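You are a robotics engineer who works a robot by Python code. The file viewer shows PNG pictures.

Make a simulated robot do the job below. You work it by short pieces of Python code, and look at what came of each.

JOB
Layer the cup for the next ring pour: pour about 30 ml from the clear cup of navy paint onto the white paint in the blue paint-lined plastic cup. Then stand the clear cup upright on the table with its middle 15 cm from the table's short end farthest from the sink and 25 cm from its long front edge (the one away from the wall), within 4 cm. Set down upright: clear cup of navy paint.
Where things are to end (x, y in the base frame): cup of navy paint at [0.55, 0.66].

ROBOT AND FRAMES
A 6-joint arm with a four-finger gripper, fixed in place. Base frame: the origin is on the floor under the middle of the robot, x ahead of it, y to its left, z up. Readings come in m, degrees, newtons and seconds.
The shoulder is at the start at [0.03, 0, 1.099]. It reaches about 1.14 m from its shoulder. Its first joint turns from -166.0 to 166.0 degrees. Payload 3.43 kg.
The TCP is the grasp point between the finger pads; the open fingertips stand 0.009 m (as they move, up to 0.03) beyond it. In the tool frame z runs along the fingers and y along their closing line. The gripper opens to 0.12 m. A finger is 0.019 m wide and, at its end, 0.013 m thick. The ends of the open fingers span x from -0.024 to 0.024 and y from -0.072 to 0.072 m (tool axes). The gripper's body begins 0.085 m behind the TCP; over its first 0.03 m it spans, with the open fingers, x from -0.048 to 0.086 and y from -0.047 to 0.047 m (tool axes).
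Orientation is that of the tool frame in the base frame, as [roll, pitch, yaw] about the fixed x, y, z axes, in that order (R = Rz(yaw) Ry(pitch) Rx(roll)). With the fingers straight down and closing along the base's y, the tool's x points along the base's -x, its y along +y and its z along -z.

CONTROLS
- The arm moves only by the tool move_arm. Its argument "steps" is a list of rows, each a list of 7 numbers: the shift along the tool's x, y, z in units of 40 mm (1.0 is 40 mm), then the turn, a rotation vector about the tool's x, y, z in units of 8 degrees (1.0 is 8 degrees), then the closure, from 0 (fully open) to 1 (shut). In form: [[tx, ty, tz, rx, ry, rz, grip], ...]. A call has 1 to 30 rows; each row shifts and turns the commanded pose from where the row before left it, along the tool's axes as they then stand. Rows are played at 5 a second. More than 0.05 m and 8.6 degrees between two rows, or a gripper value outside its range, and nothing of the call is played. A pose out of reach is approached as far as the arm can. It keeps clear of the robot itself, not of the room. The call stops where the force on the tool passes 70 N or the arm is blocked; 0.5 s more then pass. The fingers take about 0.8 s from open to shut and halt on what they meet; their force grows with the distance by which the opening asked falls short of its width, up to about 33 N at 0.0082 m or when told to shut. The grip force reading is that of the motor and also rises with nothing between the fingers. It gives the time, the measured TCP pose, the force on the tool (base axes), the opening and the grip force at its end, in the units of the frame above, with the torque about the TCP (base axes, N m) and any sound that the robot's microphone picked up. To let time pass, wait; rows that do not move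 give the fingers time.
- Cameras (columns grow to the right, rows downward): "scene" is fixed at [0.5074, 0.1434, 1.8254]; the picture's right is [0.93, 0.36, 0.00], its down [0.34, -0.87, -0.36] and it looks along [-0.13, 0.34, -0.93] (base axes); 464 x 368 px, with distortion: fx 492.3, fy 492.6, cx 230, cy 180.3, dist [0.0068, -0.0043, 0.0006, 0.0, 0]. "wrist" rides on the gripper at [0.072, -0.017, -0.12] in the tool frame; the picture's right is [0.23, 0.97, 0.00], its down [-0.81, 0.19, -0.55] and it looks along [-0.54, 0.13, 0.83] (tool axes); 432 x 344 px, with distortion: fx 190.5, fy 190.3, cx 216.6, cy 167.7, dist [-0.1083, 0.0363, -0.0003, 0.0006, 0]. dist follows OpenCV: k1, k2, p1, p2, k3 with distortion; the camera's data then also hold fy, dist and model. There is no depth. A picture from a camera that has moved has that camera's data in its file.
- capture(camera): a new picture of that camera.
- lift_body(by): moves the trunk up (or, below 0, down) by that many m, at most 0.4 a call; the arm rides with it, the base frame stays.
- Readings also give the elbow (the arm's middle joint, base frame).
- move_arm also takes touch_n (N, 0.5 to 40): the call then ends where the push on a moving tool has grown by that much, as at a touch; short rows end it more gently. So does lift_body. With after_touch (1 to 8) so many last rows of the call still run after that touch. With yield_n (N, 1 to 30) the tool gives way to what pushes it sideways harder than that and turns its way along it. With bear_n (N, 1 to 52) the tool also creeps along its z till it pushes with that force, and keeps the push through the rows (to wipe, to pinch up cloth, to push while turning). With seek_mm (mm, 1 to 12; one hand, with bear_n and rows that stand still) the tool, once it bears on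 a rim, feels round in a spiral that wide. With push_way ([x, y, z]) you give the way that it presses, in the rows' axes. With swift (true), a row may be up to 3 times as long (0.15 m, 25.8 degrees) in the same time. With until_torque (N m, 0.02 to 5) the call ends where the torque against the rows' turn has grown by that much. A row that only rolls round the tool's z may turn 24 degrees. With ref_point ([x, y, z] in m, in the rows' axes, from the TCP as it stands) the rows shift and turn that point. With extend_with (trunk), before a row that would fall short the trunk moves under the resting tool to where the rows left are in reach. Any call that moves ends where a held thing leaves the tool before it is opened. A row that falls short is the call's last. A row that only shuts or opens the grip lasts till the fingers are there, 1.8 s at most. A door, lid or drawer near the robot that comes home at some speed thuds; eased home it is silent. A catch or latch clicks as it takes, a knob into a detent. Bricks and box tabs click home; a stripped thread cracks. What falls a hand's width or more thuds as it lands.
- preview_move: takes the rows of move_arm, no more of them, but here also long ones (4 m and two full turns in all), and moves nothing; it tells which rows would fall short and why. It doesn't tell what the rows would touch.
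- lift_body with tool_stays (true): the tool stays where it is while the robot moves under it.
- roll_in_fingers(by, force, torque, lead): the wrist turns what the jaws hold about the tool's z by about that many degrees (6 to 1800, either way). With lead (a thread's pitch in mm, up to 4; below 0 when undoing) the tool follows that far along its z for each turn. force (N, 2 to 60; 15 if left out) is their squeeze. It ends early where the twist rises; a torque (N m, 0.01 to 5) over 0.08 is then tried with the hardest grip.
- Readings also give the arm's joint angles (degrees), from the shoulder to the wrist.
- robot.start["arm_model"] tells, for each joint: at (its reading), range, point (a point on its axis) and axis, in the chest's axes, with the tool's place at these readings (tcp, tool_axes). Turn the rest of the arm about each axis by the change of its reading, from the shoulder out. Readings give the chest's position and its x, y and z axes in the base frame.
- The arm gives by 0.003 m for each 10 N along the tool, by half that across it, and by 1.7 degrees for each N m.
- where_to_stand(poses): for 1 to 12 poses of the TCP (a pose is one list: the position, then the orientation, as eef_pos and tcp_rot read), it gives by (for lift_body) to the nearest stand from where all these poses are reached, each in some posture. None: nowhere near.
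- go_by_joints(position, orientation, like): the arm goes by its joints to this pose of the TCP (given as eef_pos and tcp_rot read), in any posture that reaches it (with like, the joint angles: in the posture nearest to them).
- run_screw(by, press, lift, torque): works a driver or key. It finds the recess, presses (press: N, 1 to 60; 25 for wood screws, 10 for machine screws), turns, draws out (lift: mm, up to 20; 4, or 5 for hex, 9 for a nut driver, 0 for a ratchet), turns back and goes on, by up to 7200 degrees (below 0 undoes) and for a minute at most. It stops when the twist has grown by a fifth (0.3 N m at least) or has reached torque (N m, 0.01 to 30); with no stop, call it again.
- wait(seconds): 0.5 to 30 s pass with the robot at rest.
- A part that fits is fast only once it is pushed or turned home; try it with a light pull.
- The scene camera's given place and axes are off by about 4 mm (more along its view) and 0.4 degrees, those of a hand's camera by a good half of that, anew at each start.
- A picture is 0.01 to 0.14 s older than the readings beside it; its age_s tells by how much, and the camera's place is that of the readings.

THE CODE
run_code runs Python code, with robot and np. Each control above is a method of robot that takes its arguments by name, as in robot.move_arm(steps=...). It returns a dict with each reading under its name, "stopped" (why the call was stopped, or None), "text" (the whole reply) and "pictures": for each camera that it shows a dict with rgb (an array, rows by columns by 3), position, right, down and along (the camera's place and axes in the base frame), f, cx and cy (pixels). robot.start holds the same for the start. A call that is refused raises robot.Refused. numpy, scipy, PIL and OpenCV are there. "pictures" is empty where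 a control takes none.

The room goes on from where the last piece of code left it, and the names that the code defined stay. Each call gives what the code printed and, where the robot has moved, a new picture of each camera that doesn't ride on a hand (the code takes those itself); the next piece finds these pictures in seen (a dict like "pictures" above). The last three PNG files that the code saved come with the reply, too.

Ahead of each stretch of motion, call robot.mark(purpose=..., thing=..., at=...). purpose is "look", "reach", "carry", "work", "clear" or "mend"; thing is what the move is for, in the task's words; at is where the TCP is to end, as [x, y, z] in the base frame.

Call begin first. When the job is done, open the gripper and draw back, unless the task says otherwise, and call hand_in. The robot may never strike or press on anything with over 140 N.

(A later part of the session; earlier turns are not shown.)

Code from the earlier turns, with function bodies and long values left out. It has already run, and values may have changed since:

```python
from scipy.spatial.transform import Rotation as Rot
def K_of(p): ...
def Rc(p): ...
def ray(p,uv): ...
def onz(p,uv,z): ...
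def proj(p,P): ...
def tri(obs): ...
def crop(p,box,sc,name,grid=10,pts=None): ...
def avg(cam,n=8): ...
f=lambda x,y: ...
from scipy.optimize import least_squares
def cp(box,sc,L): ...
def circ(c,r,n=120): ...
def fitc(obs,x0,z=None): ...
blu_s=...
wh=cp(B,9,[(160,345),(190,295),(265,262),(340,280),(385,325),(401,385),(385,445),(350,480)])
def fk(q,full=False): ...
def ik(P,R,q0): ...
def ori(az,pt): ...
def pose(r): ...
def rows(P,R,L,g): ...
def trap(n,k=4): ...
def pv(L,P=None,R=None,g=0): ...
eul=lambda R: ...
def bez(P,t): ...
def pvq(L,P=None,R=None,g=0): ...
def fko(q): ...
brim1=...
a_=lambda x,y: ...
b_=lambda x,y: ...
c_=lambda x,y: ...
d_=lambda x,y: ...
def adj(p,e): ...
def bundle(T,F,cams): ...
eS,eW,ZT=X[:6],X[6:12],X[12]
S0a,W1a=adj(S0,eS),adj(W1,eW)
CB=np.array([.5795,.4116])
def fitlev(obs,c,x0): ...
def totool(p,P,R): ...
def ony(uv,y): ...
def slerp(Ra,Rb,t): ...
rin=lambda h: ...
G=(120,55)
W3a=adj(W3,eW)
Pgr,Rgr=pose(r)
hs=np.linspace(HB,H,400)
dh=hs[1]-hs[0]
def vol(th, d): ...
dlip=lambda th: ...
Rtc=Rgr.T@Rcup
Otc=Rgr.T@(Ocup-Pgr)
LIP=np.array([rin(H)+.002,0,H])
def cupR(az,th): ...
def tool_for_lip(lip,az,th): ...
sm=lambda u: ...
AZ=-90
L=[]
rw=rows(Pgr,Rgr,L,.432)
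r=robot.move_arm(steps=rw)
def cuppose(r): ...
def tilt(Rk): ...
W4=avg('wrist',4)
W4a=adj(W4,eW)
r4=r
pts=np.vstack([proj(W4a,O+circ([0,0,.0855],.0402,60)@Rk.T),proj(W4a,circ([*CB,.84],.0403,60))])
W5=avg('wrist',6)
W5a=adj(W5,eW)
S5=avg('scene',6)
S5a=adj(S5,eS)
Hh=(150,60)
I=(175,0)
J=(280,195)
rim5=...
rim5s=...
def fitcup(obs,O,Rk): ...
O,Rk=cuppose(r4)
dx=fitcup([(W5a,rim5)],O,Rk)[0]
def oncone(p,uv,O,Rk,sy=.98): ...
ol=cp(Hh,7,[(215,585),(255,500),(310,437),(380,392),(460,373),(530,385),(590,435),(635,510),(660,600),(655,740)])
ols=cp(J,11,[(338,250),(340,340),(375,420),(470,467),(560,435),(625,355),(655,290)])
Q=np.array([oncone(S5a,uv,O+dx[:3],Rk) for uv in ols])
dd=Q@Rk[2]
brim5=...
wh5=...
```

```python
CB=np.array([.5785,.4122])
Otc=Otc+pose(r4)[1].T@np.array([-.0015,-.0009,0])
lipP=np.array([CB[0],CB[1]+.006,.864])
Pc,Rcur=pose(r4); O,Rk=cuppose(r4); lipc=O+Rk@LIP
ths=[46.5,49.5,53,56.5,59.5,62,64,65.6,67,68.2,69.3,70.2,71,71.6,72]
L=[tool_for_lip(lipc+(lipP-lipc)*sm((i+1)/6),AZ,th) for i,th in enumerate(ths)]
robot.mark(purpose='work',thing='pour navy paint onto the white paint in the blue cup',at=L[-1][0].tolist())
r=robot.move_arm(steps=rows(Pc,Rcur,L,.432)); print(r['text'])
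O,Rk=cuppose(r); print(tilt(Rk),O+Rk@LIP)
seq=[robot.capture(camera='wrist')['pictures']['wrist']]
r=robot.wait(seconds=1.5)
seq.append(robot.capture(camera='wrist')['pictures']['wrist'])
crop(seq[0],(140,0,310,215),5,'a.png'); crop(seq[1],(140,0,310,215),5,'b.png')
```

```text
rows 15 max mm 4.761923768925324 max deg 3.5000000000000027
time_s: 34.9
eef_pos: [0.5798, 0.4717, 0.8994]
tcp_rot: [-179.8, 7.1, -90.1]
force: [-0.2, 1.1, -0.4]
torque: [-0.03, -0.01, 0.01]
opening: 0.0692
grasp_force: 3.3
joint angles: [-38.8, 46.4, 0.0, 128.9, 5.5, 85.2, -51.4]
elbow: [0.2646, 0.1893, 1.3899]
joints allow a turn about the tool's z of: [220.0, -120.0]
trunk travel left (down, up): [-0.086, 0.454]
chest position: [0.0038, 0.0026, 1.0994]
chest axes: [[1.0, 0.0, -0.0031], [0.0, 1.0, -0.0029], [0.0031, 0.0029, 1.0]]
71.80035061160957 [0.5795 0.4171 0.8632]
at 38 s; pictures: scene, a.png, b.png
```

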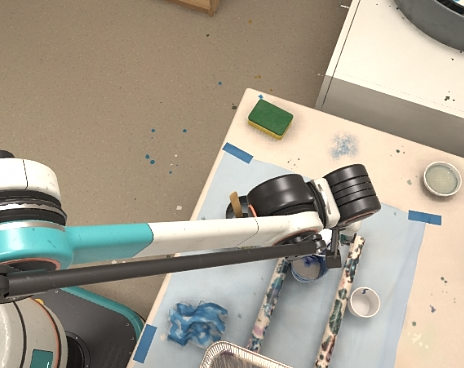

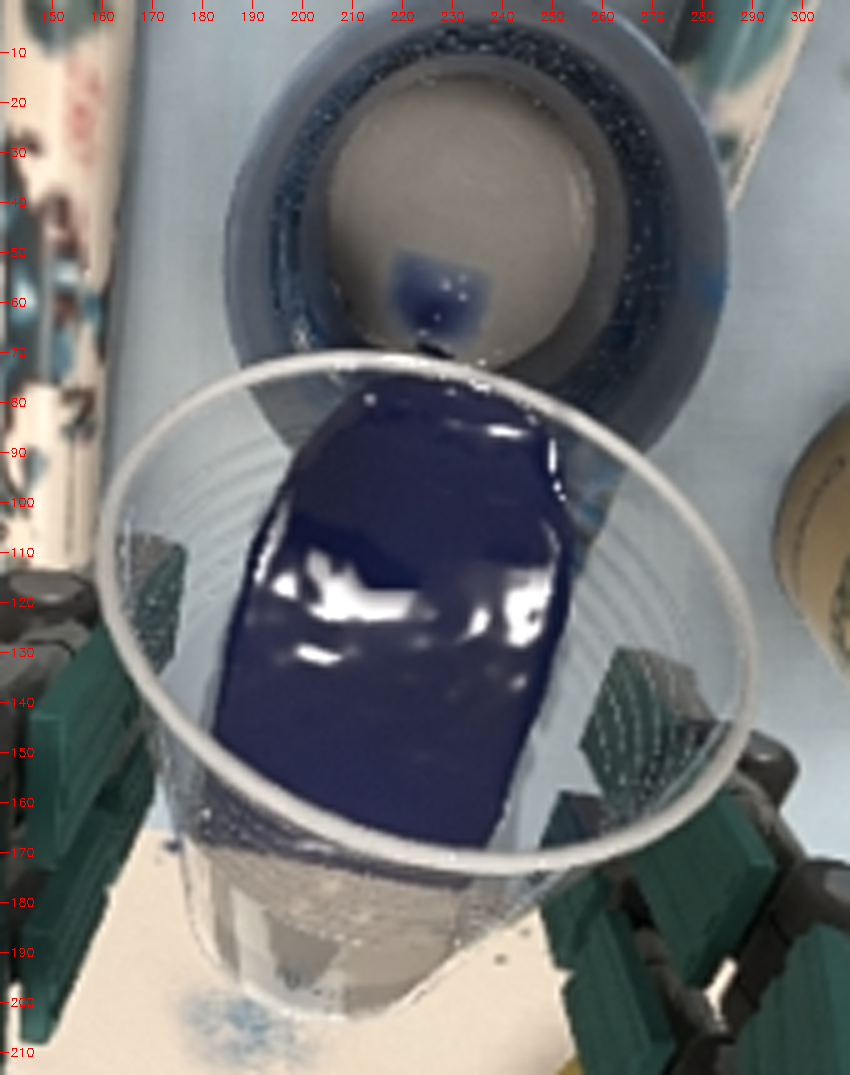

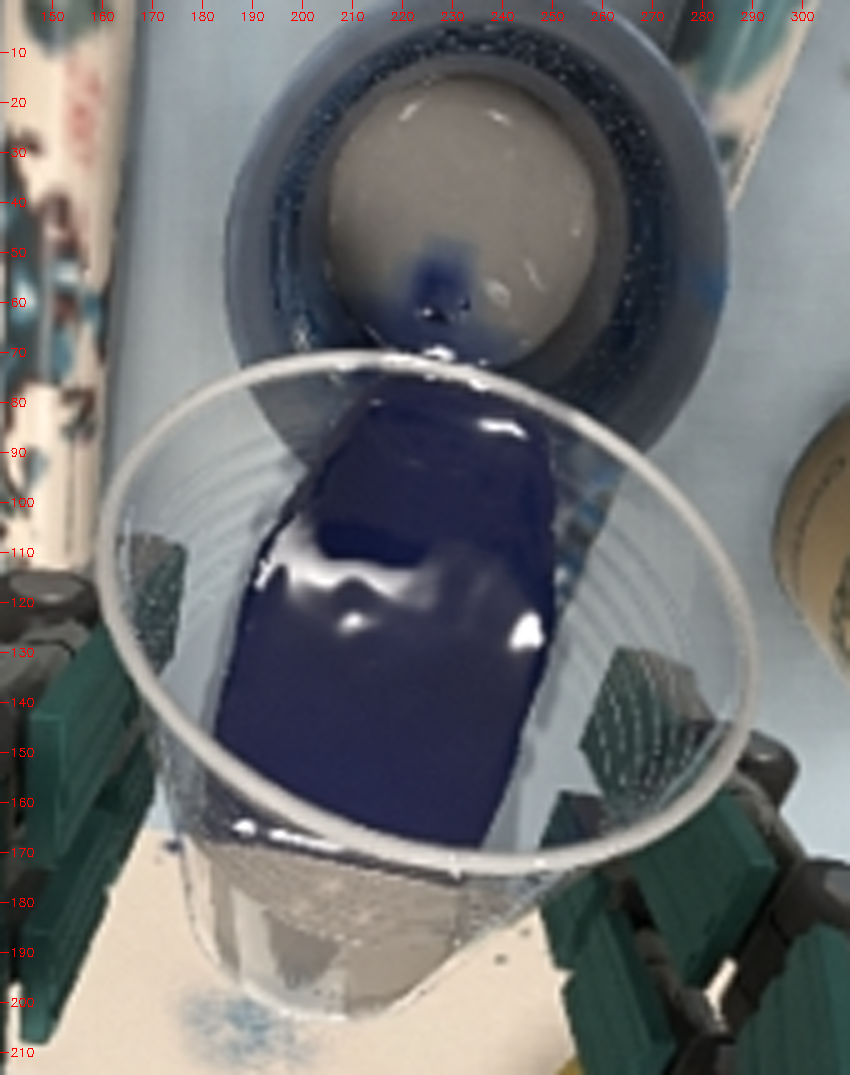

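```python
from scipy.ndimage import map_coordinates
def profile(p,r,hl=(.015,.025,.035,.045,.055,.065),show=None):
    pa=adj(p,eW); O,Rk=cuppose(r); im=p['rgb'].astype(float); g=(im[...,0]+im[...,1])/2; out=[];pts=[]
    for h in hl:
        e=[]
        for sg in (1,-1):
            a=np.radians(np.arange(100,5,-.25))*sg
            Q=np.c_[rin(h)*np.cos(a),.98*rin(h)*np.sin(a),np.full(len(a),h)]
            uv=proj(pa,O+Q@Rk.T); v=map_coordinates(g,[uv[:,1],uv[:,0]],order=1)
            k=np.argmax(v<70); e.append(abs(a[k])); pts.append(uv[k])
        al=np.mean(e); d=np.array([rin(h)*np.cos(al),0,h])@Rk[2]
        out.append([h,*np.degrees(e),(d-dlip(tilt(Rk)))*1000,vol(tilt(Rk),d)])
    if show: crop(p,(140,0,310,215),5,show,pts=pts)
    return np.round(out,3)
print(profile(seq[0],r)); print(profile(seq[1],r))
seq.append(robot.capture(camera='wrist')['pictures']['wrist'])
print(profile(seq[-1],r,show='a.png'))
```

```text
[[  0.015  56.75   72.5     2.943  32.864]
 [  0.025  66.5    66.      6.235  47.636]
 [  0.035  60.75   97.5    15.273  94.711]
 [  0.045  56.5   100.     17.672 108.173]
 [  0.055  88.    100.     29.497 175.681]
 [  0.065 100.    100.     36.263 211.91 ]]
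[[  0.015  56.75   70.      2.404  30.626]
 [  0.025  65.     63.75    5.379  43.629]
 [  0.035  58.25   97.5    14.628  91.141]
 [  0.045  53.25  100.     16.8   103.254]
 [  0.055  89.5   100.     29.926 178.073]
 [  0.065 100.    100.     36.263 211.91 ]]
[[  0.015  57.     68.5     2.137  29.538]
 [  0.025  60.     58.5     3.108  33.562]
 [  0.035  56.5    98.     14.307  89.372]
 [  0.045  48.5   100.     15.537  96.181]
 [  0.055  88.75  100.     29.711 176.878]
 [  0.065 100.    100.     36.263 211.91 ]]
at 41 s; pictures: a.png
```

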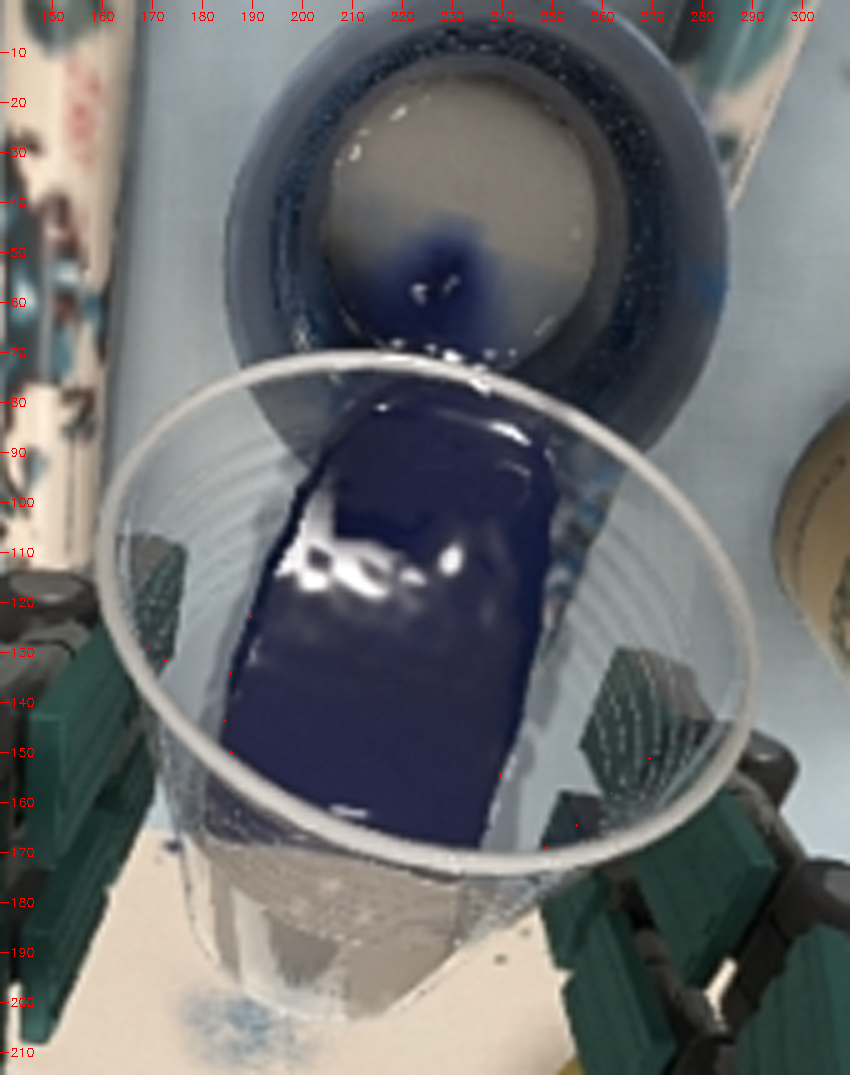

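```python
def profile(p,r,hl=(.025,.03,.035,.04,.045,.05,.055,.06,.065),show=None):
    pa=adj(p,eW); O,Rk=cuppose(r); im=p['rgb'].astype(float); g=im[...,1]; out=[];pts=[]
    for h in hl:
        e=[]
        for sg in (1,-1):
            a=np.radians(np.arange(76-(h-.025)*550,5,-.25))*sg
            Q=np.c_[rin(h)*np.cos(a),.98*rin(h)*np.sin(a),np.full(len(a),h)]
            uv=proj(pa,O+Q@Rk.T); v=map_coordinates(g,[uv[:,1],uv[:,0]],order=1)
            k=np.argmax(v<58); e.append(abs(a[k])); pts.append(uv[k])
        al=np.mean(e); d=np.array([rin(h)*np.cos(al),0,h])@Rk[2]
        out.append([h,*np.degrees(e),(d-dlip(tilt(Rk)))*1000,vol(tilt(Rk),d)])
    if show: crop(p,(140,0,310,215),5,show,pts=pts)
    return np.round(out,3)
print(profile(W5,r4,hl=(.03,.035,.04,.045))[:,4])
for p_ in seq: print(profile(p_,r)[:,4])
seq.append(robot.capture(camera='wrist')['pictures']['wrist'])
print(profile(seq[-1],r,show='a.png'))
```

```text
[50.    51.791 50.992 57.184]
[45.479 44.47  44.407 45.827 46.904 44.275 44.736 44.683 40.499]
[41.817 41.873 37.625 38.021 40.283 41.052 24.561 34.984 32.357]
[32.204 33.652 35.734 33.648 31.893 32.301 32.318 29.772 31.625]
[[ 0.025 59.25  58.5    2.946 32.879]
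 [ 0.03  57.25  56.25   3.237 34.108]
 [ 0.035 55.75  54.     3.615 35.734]
 [ 0.04  51.25  50.75   3.129 33.648]
 [ 0.045 46.    47.     2.41  30.65 ]
 [ 0.05  44.5   44.     2.612 31.482]
 [ 0.055 41.    41.     2.433 30.744]
 [ 0.06  37.5   37.25   2.15  29.592]
 [ 0.065 34.    36.25   2.387 30.554]]
at 44 s; pictures: a.png
```

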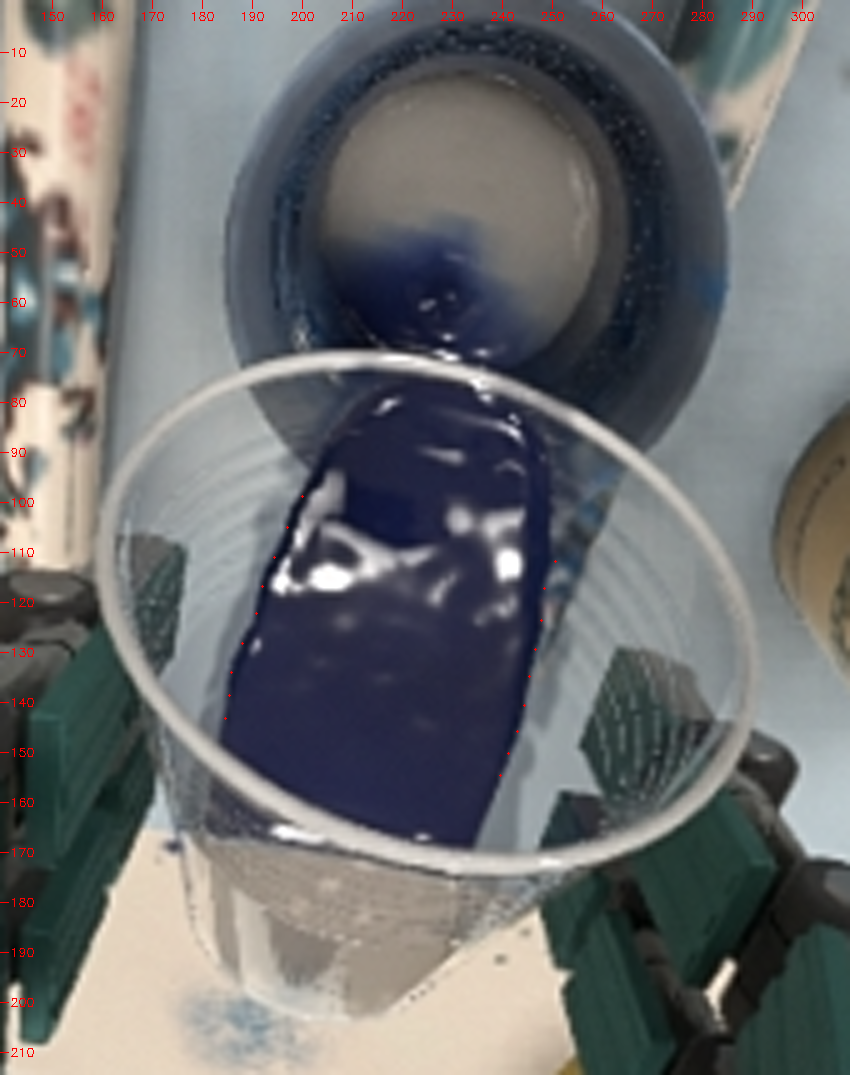

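```python
r72=r
Pc,Rcur=pose(r); O,Rk=cuppose(r); lipc=O+Rk@LIP; t0=tilt(Rk)
lipP=np.array([CB[0],CB[1],.863])
L=[tool_for_lip(lipc+(lipP-lipc)*t,AZ,t0+(75.6-t0)*t) for t in trap(5,1)]
r=robot.move_arm(steps=rows(Pc,Rcur,L,.432))
r=robot.wait(seconds=2)
O,Rk=cuppose(r); print(tilt(Rk),O+Rk@LIP,r['time_s'])
seq.append(robot.capture(camera='wrist')['pictures']['wrist'])
print(profile(seq[-1],r,show='a.png'))
```

```text
rows 5 max mm 2.0638495888747204 max deg 0.9499123470976191
75.60015123586265 [0.5783 0.4123 0.8634] 51.1
[[ 0.025 54.25  55.     5.473 30.171]
 [ 0.03  52.75  52.5    5.476 30.186]
 [ 0.035 50.5   51.     5.516 30.351]
 [ 0.04  37.75  48.25   3.228 21.298]
 [ 0.045 44.25  45.     4.602 26.613]
 [ 0.05  42.25  42.25   4.425 25.908]
 [ 0.055 38.    39.5    3.836 23.601]
 [ 0.06  34.25  35.25   3.12  20.899]
 [ 0.065 30.75  32.75   2.803 19.736]]
at 52 s; pictures: scene, a.png
```

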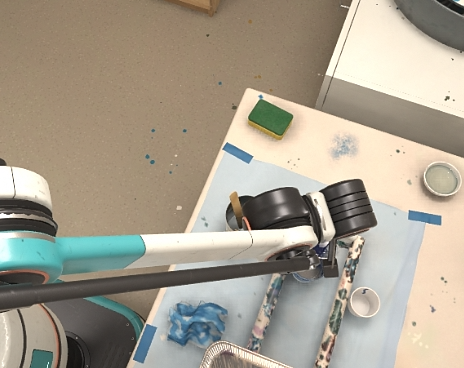

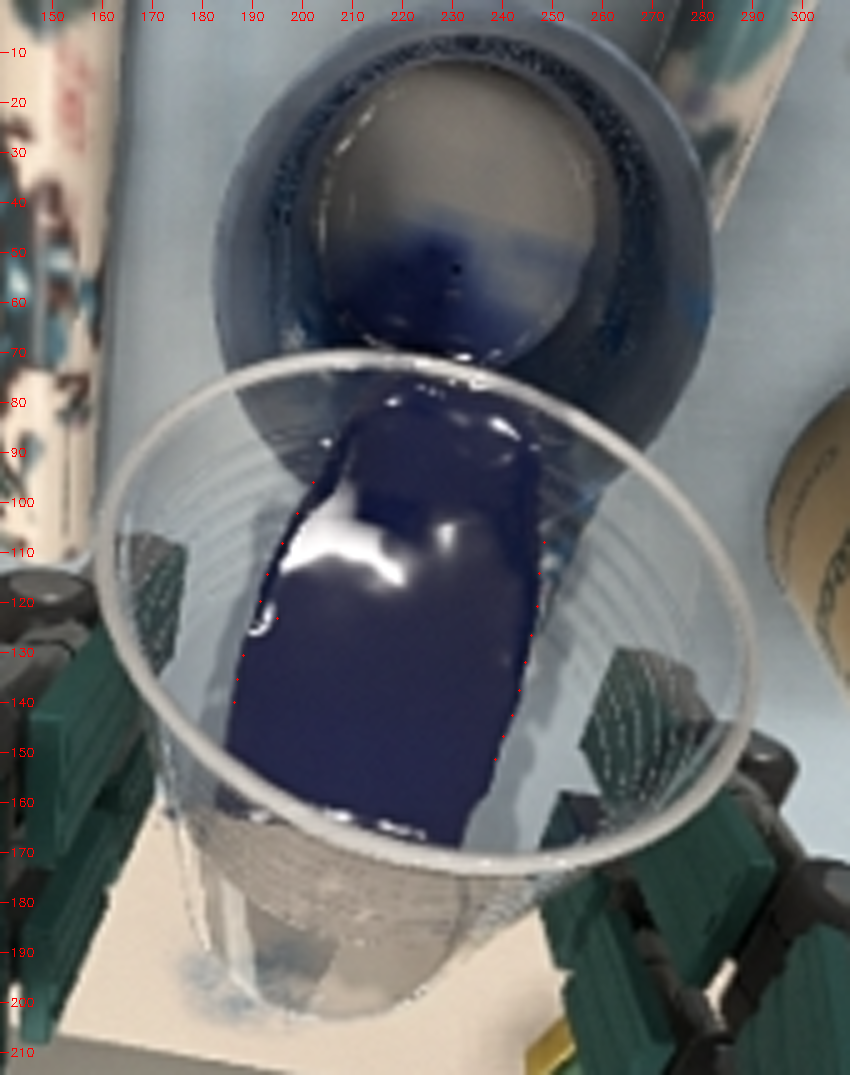

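```python
seq.append(robot.capture(camera='wrist')['pictures']['wrist'])
def vint(pr):
    al=np.radians(pr[:,1:3].mean(1)); dep=rin(pr[:,0])*(1-np.cos(al))
    from scipy.stats import theilslopes
    s_,i_=theilslopes(dep,pr[:,0],method='joint')[:2]; rr=rin(hs); x0=np.clip(1-(i_+s_*hs)/rr,-1,1)
    return round((rr**2*(np.arccos(x0)-x0*np.sqrt(1-x0**2))).sum()*dh*1e6,1)
print([vint(profile(p_,r72)) for p_ in seq[:4]],vint(profile(seq[4],r)),vint(profile(seq[5],r,show='a.png')))
Kk=(140,0)
def blev(p,L):
    pa=adj(p,eW)
    def res(x): return np.array([np.linalg.norm(onz(pa,uv,x[2])[:2]-x[:2])-(.0295+(x[2]-.769)*.134) for uv in L])*1000
    z=least_squares(res,[*CB,.775],x_scale=.001); return z.x,z.fun.round(1)
print(blev(W5,wh5))
print(blev(seq[0],cp(Kk,5,[(328,220),(345,145),(395,92),(460,74),(530,97),(580,155),(595,225),(575,305),(525,355),(345,295)])))
print(blev(seq[3],cp(Kk,5,[(322,220),(340,140),(392,87),(460,69),(533,92),(585,152),(602,225),(583,305),(535,360)])))
print(blev(seq[4],cp(Kk,5,[(311,215),(330,135),(385,80),(450,62),(525,85),(580,145),(597,220),(578,300),(530,352)])))
crop(seq[5],(185,0,280,90),10,'b.png'); crop(seq[0],(185,0,280,90),10,'c.png')
```

```text
[np.float64(45.0), np.float64(38.1), np.float64(32.9), np.float64(32.6)] 27.0 22.9
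(array([0.5784, 0.4125, 0.7697]), array([-0.9, -0.4,  0.3,  0.6,  0.8, -0. , -0.2, -0.3, -0.9,  0.8,  0.6, -0.4]))
(array([0.5788, 0.4116, 0.7694]), array([-0.2,  0.8,  0.6,  0. , -0.7, -0.5, -0.1,  0.6,  0.3, -0.9]))
(array([0.5794, 0.4119, 0.7763]), array([-0.9,  0.6,  0.6,  0. , -0.4, -0.3, -0. ,  0.3,  0.2]))
(array([0.579 , 0.4139, 0.7777]), array([-0.6,  0.6,  0.4, -0. , -0.5, -0.1,  0.1,  0.4, -0.2]))
at 55 s; pictures: a.png, b.png, c.png
```

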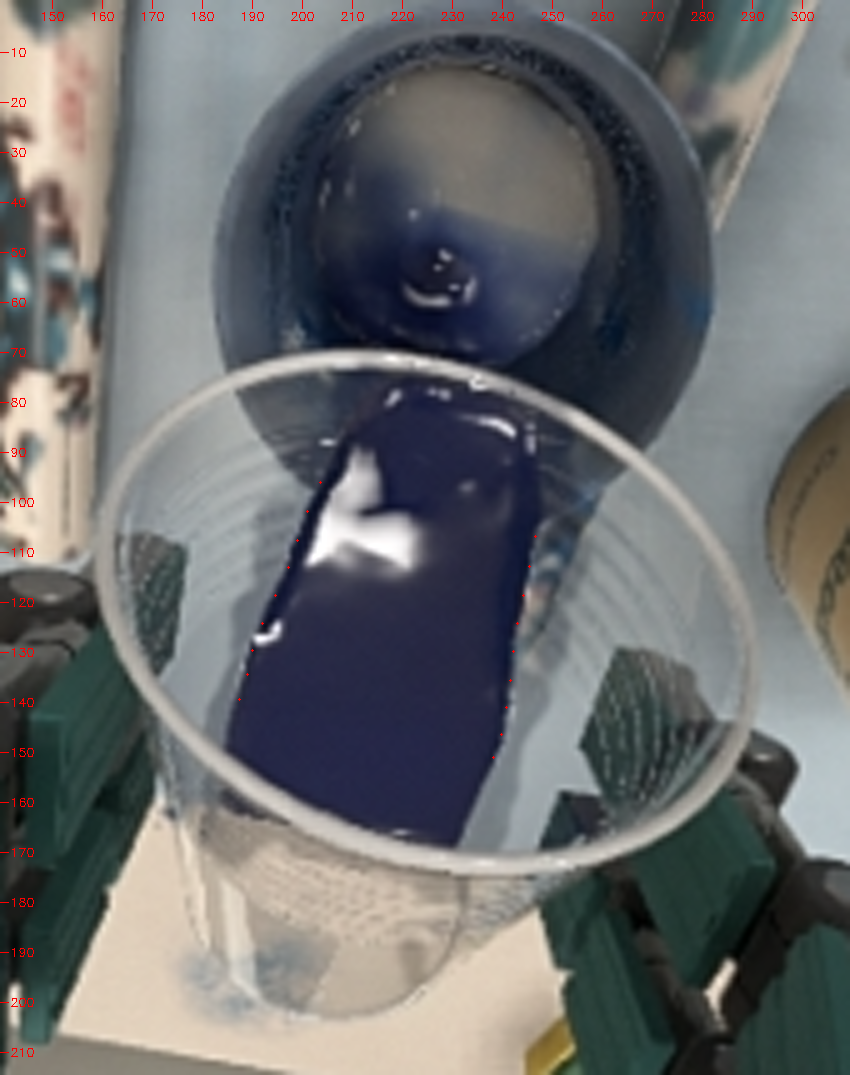

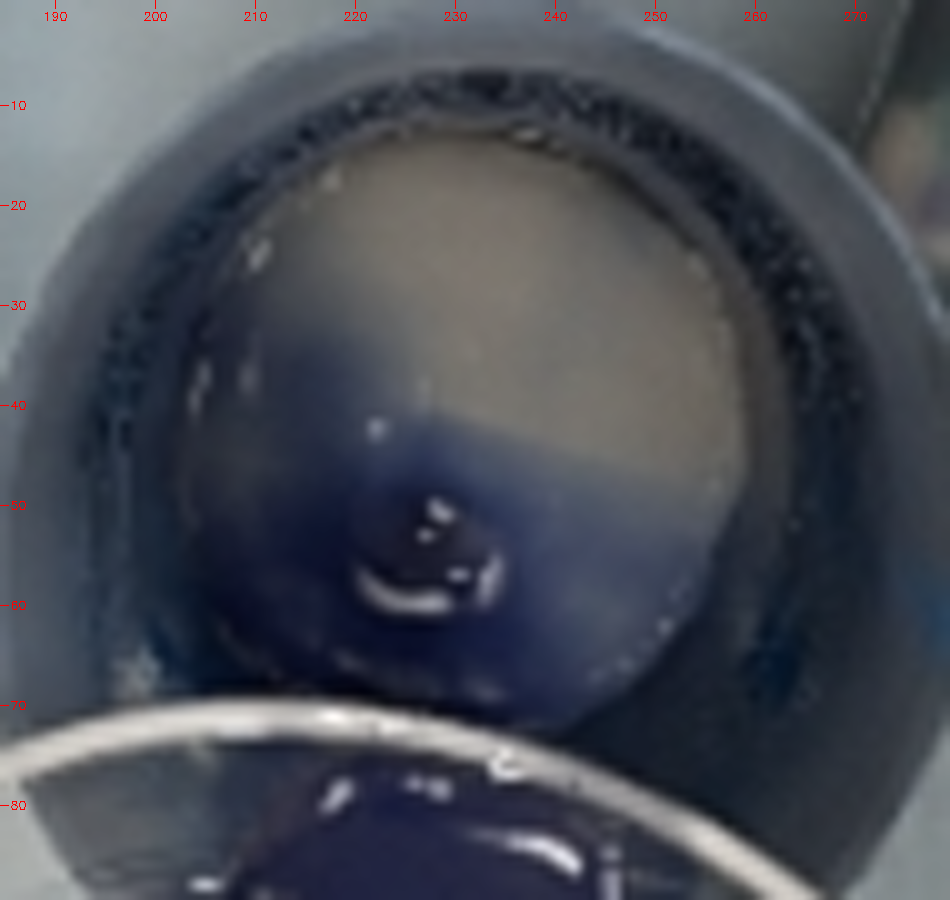

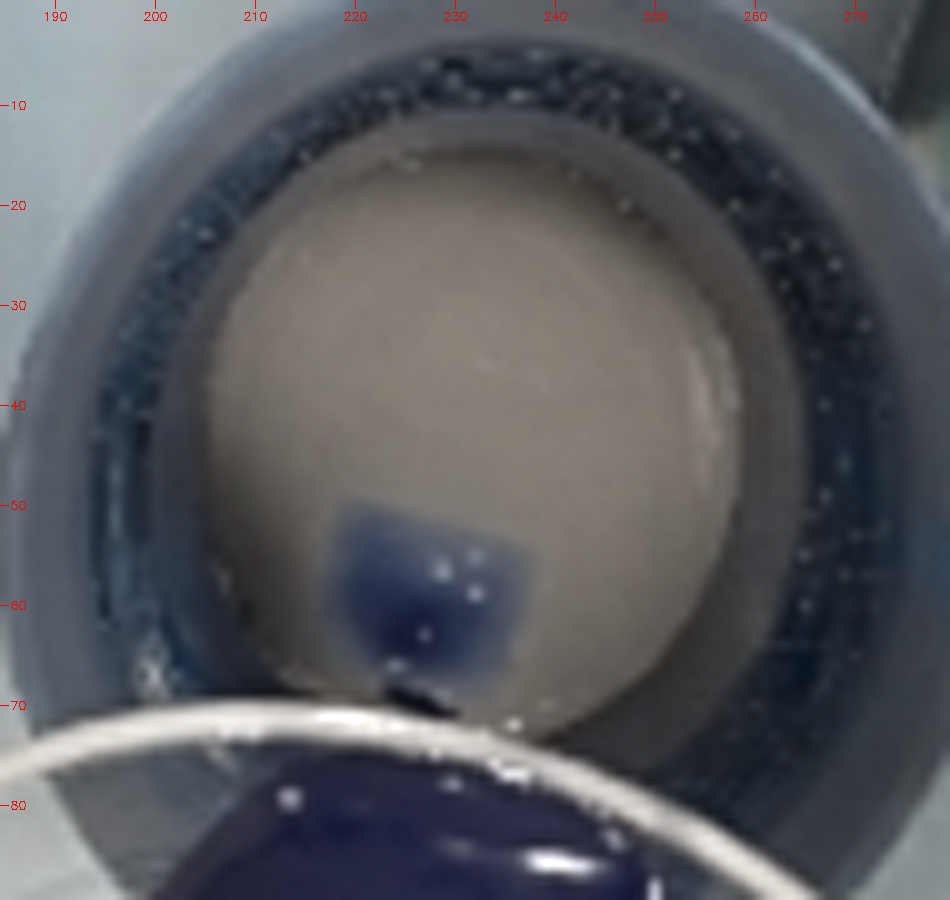

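```python
for i in range(4):
    seq.append(robot.capture(camera='wrist')['pictures']['wrist']); v=vint(profile(seq[-1],r)); print(v)
    if v<=20.7: break
    robot.wait(seconds=.7)
r75=r
Pc,Rcur=pose(r); O,Rk=cuppose(r); lipc=O+Rk@LIP; t0=tilt(Rk)
lipE=np.array([CB[0],CB[1]+.014,.874])
L=[tool_for_lip(lipc+(lipE-lipc)*t,AZ,t0+(45-t0)*t) for t in trap(7,1)]
robot.mark(purpose='work',thing='end the pour of navy paint',at=L[-1][0].tolist())
r=robot.move_arm(steps=rows(Pc,Rcur,L,.432))
r=robot.wait(seconds=1.5); print(r['text']); r6=r
W6=avg('wrist',3); W6a=adj(W6,eW)
crop(seq[-1],(140,0,310,215),5,'c.png')
crop(W6,(150,60,300,215),7,'b.png')
crop(W6,(175,0,290,115),9,'a.png')
```

```text
19.6
rows 7 max mm 6.282353237849078 max deg 5.10002520597711
time_s: 62.3
eef_pos: [0.5784, 0.4921, 0.8815]
tcp_rot: [-179.8, -19.4, -90.0]
force: [-0.4, 0.2, -0.2]
mean force: [-0.05, 0.05, -0.43]
torque: [0.02, 0.02, -0.01]
opening: 0.0692
grasp_force: 3.5
joint angles: [-46.2, 59.1, 0.0, 120.8, -13.8, 103.6, -45.3]
elbow: [0.2782, 0.2579, 1.3134]
trunk travel left (down, up): [-0.086, 0.454]
chest position: [0.0043, 0.0033, 1.0996]
chest axes: [[1.0, 0.0, -0.0031], [0.0, 1.0, -0.0034], [0.0031, 0.0034, 1.0]]
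at 63 s; pictures: scene, c.png, b.png, a.png
```

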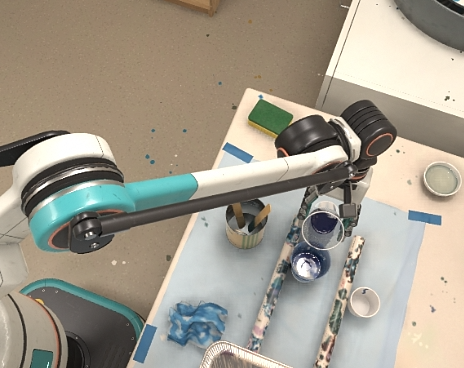

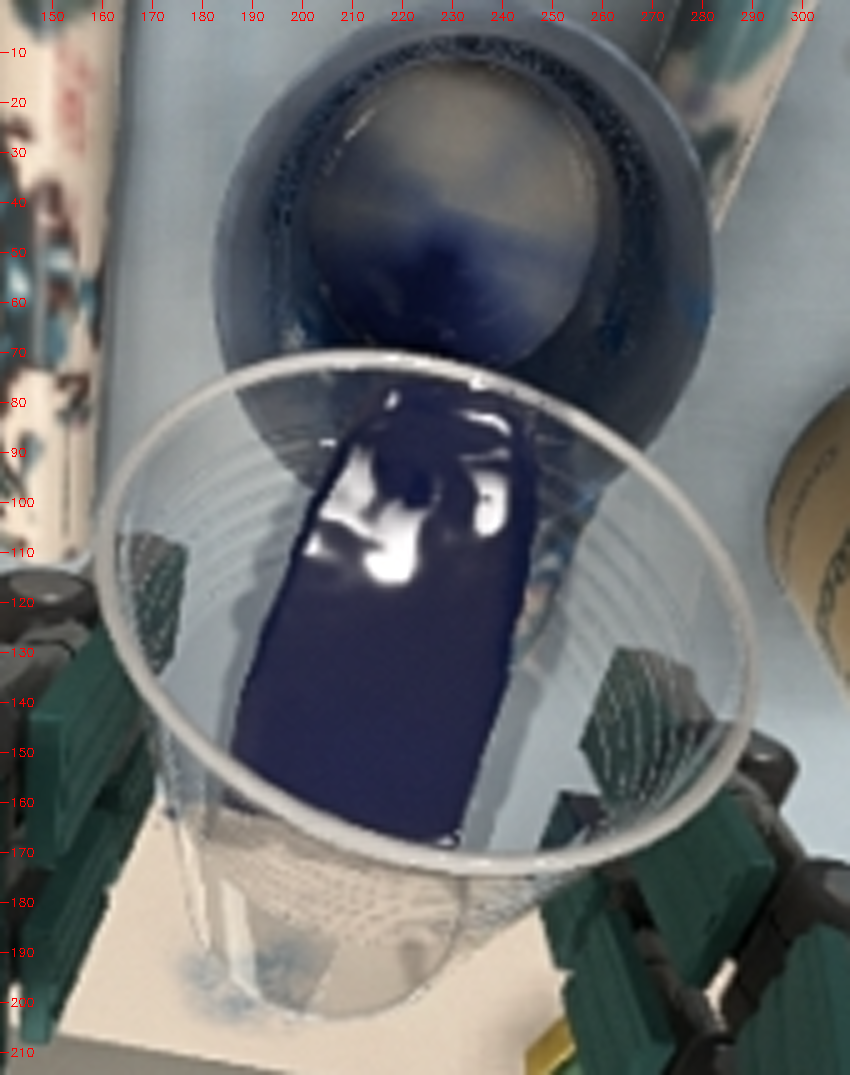

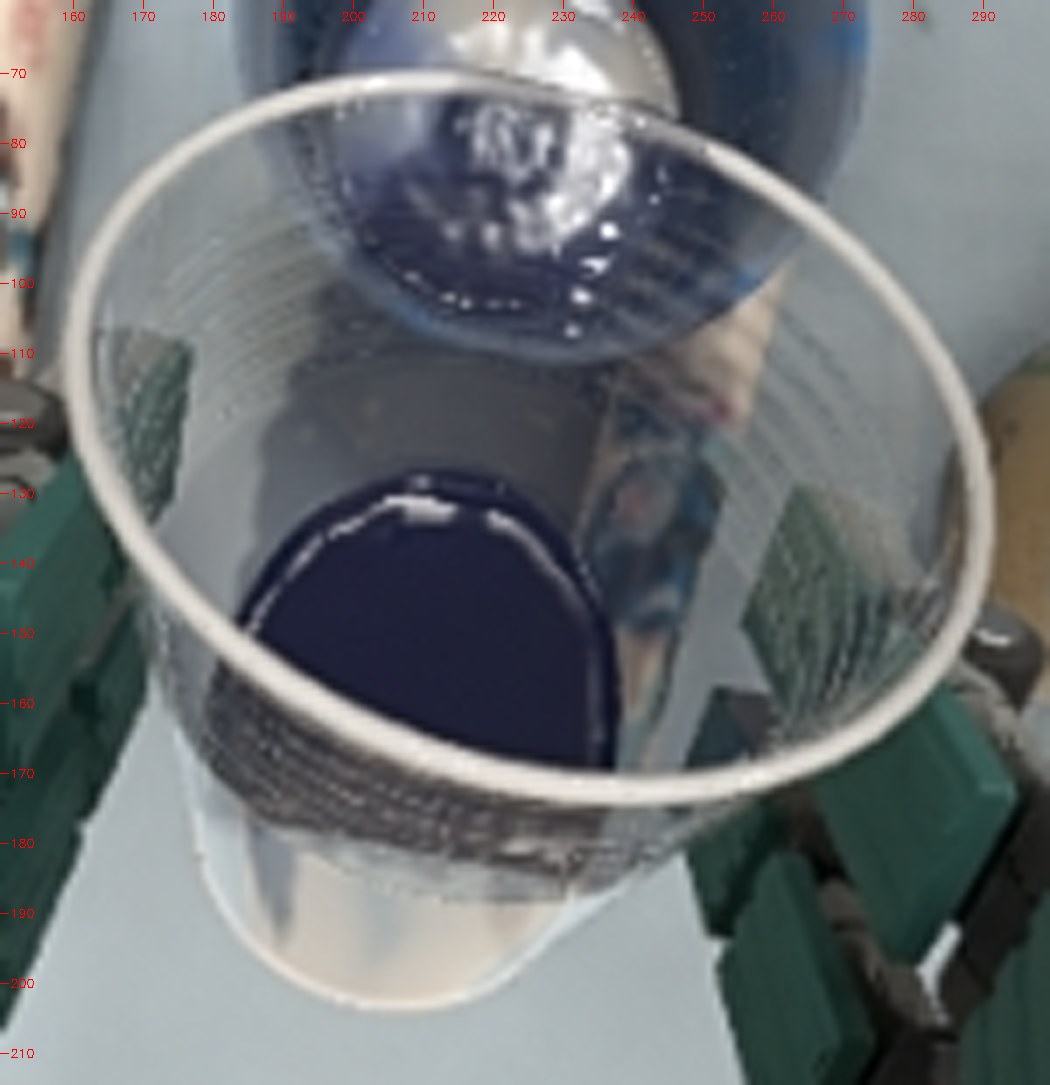

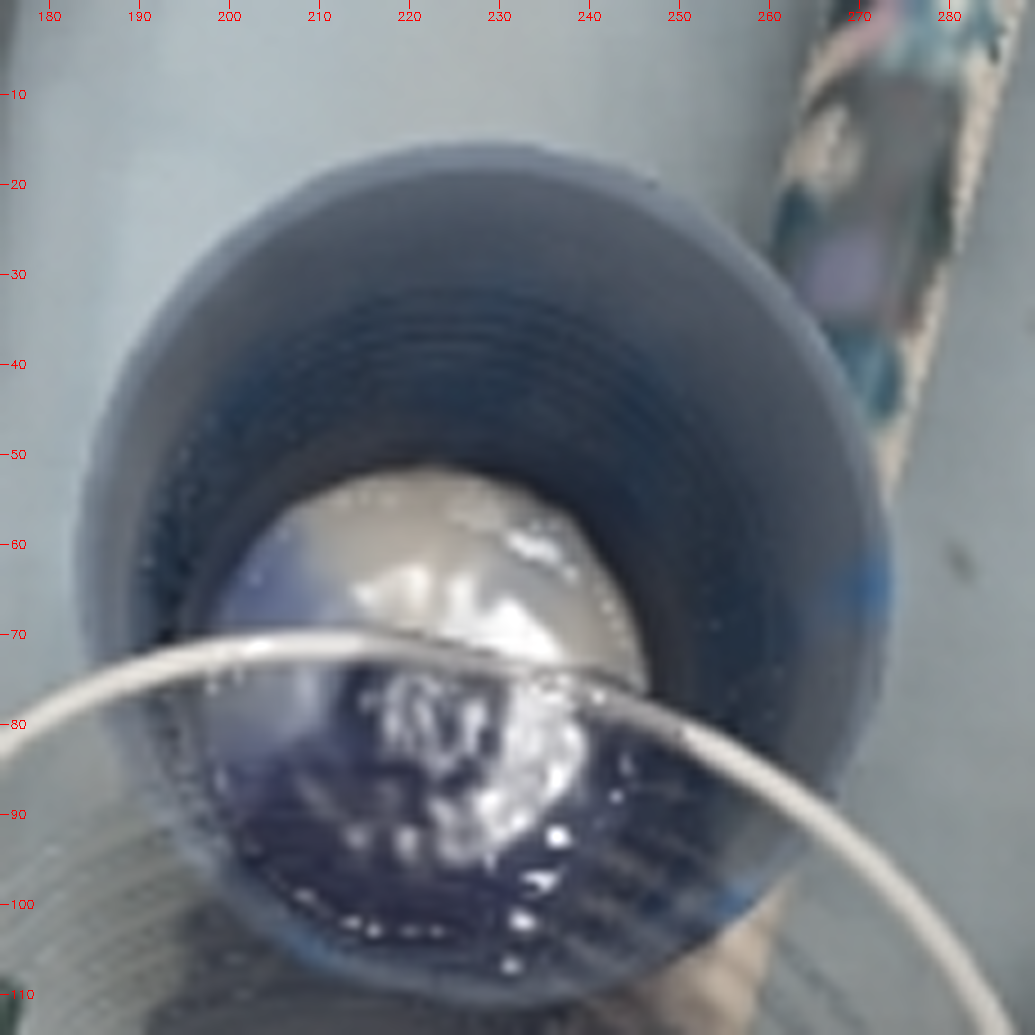

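```python
ol6=cp(Hh,7,[(238,610),(275,550),(330,500),(380,477),(440,467),(500,478),(555,520),(600,590),(620,680),(615,760)])
for p_,rr_,l_ in((W5a,r4,ol),(W6a,r6,ol6)):
    O,Rk=cuppose(rr_); Q=np.array([oncone(p_,uv,O,Rk) for uv in l_]); v=np.array([vol(tilt(Rk),d) for d in Q@Rk[2]]); print(v.round(1),v.mean())
wh6=cp(I,9,[(215,615),(250,545),(320,488),(420,465),(500,476),(570,517),(620,590),(647,675),(200,720),(225,825)])
print(blev(W6,wh6))
def blev2(p,L,c):
    pa=adj(p,eW); return least_squares(lambda x:np.array([np.linalg.norm(onz(pa,uv,x[0])[:2]-c)-(.0295+(x[0]-.769)*.134) for uv in L])*1000,[.775],x_scale=.001).x
print(blev2(W5,wh5[:8],CB),blev2(W6,wh6[:8],CB))
# way to the place
Pc,Rcur=pose(r6); O,Rk=cuppose(r6); lipc=O+Rk@LIP; t0=tilt(Rk)
AZP=-10; TG=np.array([.552,.660,.740])
lipT=TG+[0,0,.008]+cupR(AZP,0)@LIP
n=22; L=[]
for i,t in enumerate(trap(n,4)):
    k=(i+1)/n; lp=bez([lipc,lipc+[.01,.06,.08],lipT+[0,0,.12],lipT],t)
    az=AZ+(AZP-AZ)*sm(k/.88); th=t0*(1-sm(k/.75))
    L.append(tool_for_lip(lp,az,th))
    if i%2: print(lp,round(az),round(th),L[-1][0],'wrist',L[-1][0]-.243*L[-1][1][:,2],'base low',lp+cupR(az,th)@(np.array([.027,0,0])-LIP))
rw=rows(Pc,Rcur,L,.432); Pp,Rp=L[-1]
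print(pvq(L+[(Pp-[0,0,.012],Rp),(Pp-.1*Rp[:,2],Rp),(Pp-.14*Rp[:,2]+[0,0,.06],Rp)],Pc,Rcur,.432))
W7=robot.capture(camera='wrist')['pictures']['wrist']; crop(W7,(140,0,310,215),5,'c.png')
```

```text
[55.3 55.6 52.8 50.7 50.1 50.5 49.  48.8 50.6 54.3] 51.77353192312931
[24.8 24.8 23.3 21.9 21.6 22.2 22.3 24.2 26.2 27. ] 23.830792707788323
(array([0.5789, 0.4117, 0.7769]), array([-0.5,  0.1,  0.1, -0.1,  0.3,  0.5, -0.3, -0.3, -0.4,  0.6]))
[0.7695] [0.7777]
[0.5791 0.4334 0.8812] -88 43 [0.5767 0.4986 0.8871] wrist [0.5731 0.5866 1.1136] base low [0.5763 0.503  0.828 ]
[0.5813 0.4506 0.8971] -81 39 [0.5715 0.5154 0.8975] wrist [0.5551 0.621  1.1158] base low [0.5713 0.5148 0.8383]
[0.584  0.4798 0.9146] -72 32 [0.5638 0.5417 0.9071] wrist [0.5223 0.6674 1.1109] base low [0.566  0.5342 0.8484]
[0.5863 0.5123 0.9256] -60 24 [0.5551 0.5675 0.9091] wrist [0.4761 0.7061 1.0924] base low [0.5627 0.5536 0.852 ]
[0.5882 0.5459 0.9296] -48 16 [0.548  0.5911 0.9044] wrist [0.425  0.7277 1.0633] base low [0.5637 0.5732 0.85  ]
[0.5897 0.5785 0.9265] -36 8 [0.5439 0.612  0.8937] wrist [0.3799 0.7307 1.0281] base low [0.5684 0.5939 0.8429]
[0.5909 0.6077 0.9157] -25 3 [0.5426 0.6305 0.8777] wrist [0.3484 0.7211 0.9922] base low [0.5744 0.6154 0.83  ]
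[0.5917 0.6313 0.897 ] -16 0 [0.5424 0.6461 0.8566] wrist [0.3318 0.7081 0.9609] base low [0.5781 0.6353 0.8106]
[0.5922 0.6471 0.8701] -11 0 [0.5418 0.6573 0.8295] wrist [0.3262 0.6997 0.9334] base low [0.5785 0.6498 0.7836]
[0.5924 0.6523 0.8461] -10 0 [0.5417 0.6616 0.8056] wrist [0.3254 0.6997 0.9094] base low [0.5786 0.6548 0.7596]
[0.5924 0.6529 0.8345] -10 0 [0.5417 0.6621 0.794 ] wrist [0.3254 0.7002 0.8978] base low [0.5786 0.6553 0.748 ]
rows 22 max mm 15.340085595473838 max deg 7.379593622634357
every row is in reach
at 63 s; pictures: scene, c.png
```

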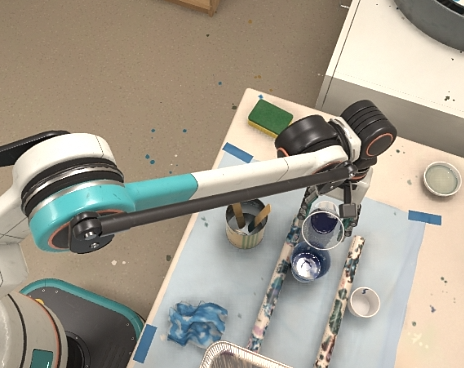

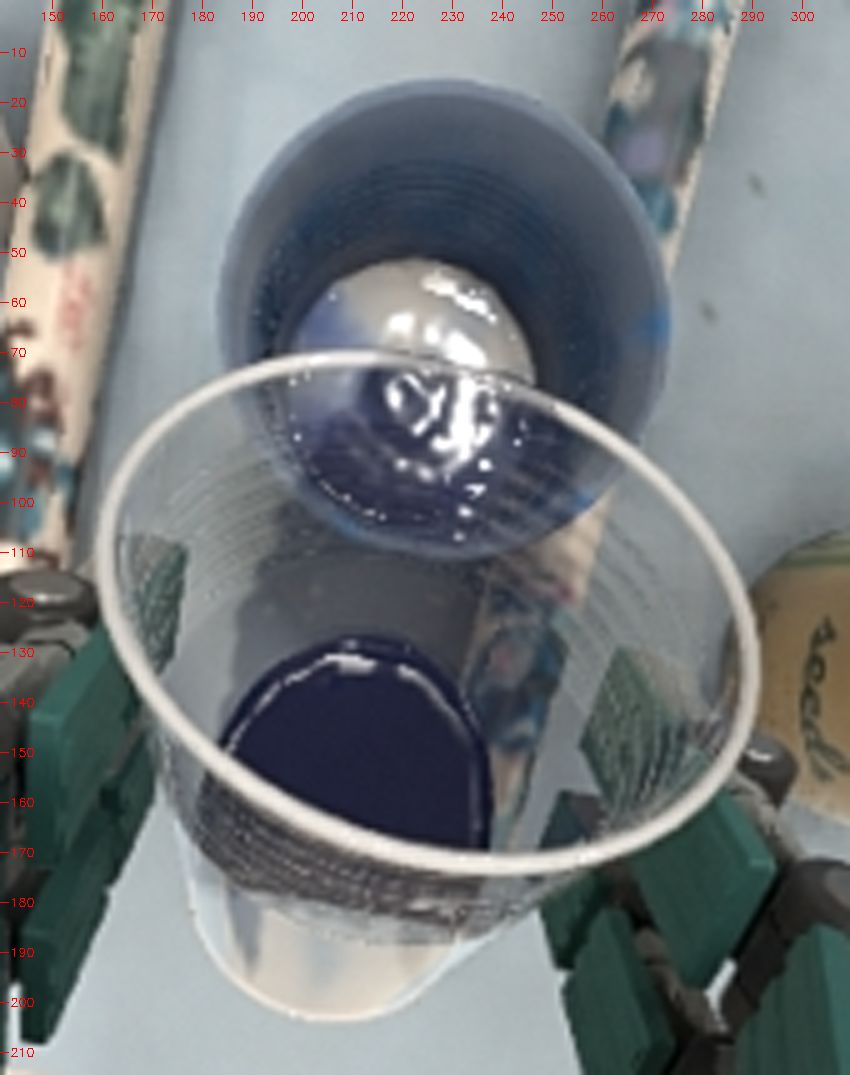

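```python
Pend=np.array([Pp[0],Pp[1],.7858])
robot.mark(purpose='carry',thing='clear cup of navy paint',at=Pend.tolist())
r=robot.move_arm(steps=rw); print(r['eef_pos'],r['tcp_rot'],r['stopped'],r['grasp_force'])
if r['stopped'] is None:
    Pc,Rcur=pose(r)
    r=robot.move_arm(steps=rows(Pc,Rcur,[(Pc+(Pend-Pc)*t,slerp(Rcur,Rp,t)) for t in (.4,.7,.88,1)],.432),touch_n=2); print(r['text'])
W8=avg('wrist',2); W8a=adj(W8,eW)
crop(W8,(120,55,300,215),6,'b.png')
```

```text
[0.5436, 0.6616, 0.7937] [179.4, -64.5, -9.7] None 3.5
rows 4 max mm 3.2532857478557196 max deg 0.15737096943018458
time_s: 69.2
eef_pos: [0.5414, 0.6611, 0.7854]
tcp_rot: [179.9, -64.9, -9.6]
force: [-0.6, -0.8, -1.6]
torque: [0.01, 0.02, -0.02]
opening: 0.0692
grasp_force: 3.7
joint angles: [-67.2, 77.6, 0.0, 140.0, -64.4, 78.1, -95.4]
elbow: [0.1858, 0.3752, 1.1891]
joints allow a turn about the tool's z of: [260.0, -70.0]
trunk travel left (down, up): [-0.086, 0.454]
chest position: [0.0024, 0.0048, 1.0983]
chest axes: [[1.0, 0.0, -0.0021], [0.0, 1.0, -0.0043], [0.0021, 0.0043, 1.0]]
at 69 s; pictures: scene, b.png
```

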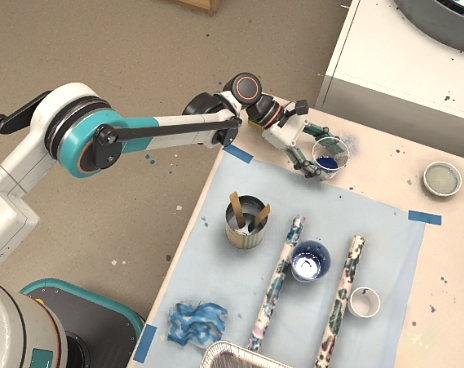

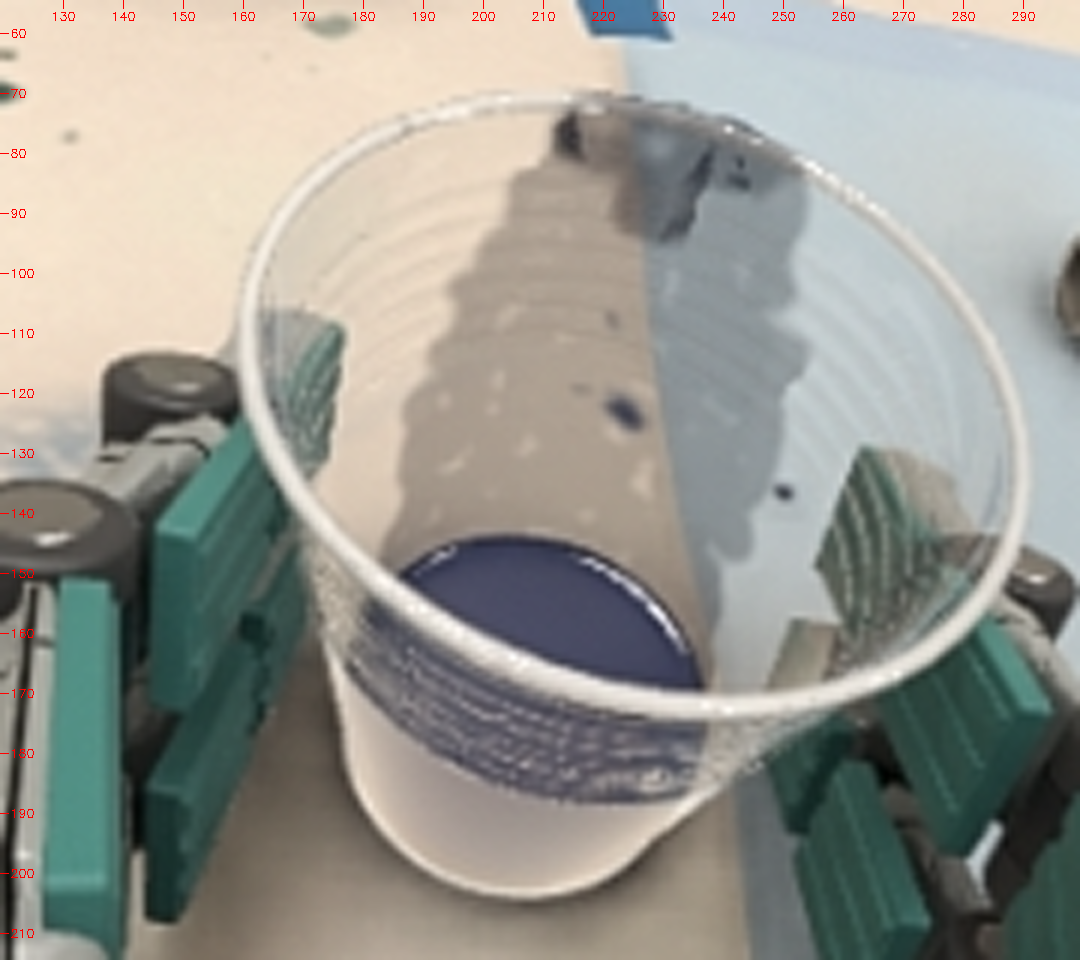

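```python
r8=robot.wait(seconds=1); print(r8['text'].split('\n')[1:5])
s3=cp(G,6,[(385,550),(430,519),(480,504),(520,501),(570,508),(690,585),(722,635),(733,678)])
s8=cp(G,6,[(397,578),(430,551),(480,537),(520,535),(570,542),(630,570),(675,615),(698,660),(703,688)])
for p_,(O,Rk),l_ in((W3a,(Pgr+Rgr@Otc,Rgr@Rtc),s3),(W8a,cuppose(r),s8)):
    Q=np.array([oncone(p_,uv,O,Rk) for uv in l_]); print(Q[:,2],Q[:,2].mean(),vol(0,Q[:,2].mean()))
S8=avg('scene',4); crop(S8,(280,195,370,290),11,'c.png')
```

```text
['eef_pos: [0.5414, 0.6611, 0.7854]', 'tcp_rot: [179.9, -64.9, -9.6]', 'force: [0.3, -0.3, -0.2]', 'mean force: [-0.1, -0.06, -0.29]']
[0.0276 0.0256 0.0242 0.0235 0.0225 0.0197 0.0188 0.0175] 0.02244036547864648 54.45546470858595
[0.0148 0.0163 0.0161 0.0161 0.0164 0.0165 0.0159 0.0152 0.0141] 0.015716062994434725 35.76792893979107
at 70 s; pictures: scene, c.png
```

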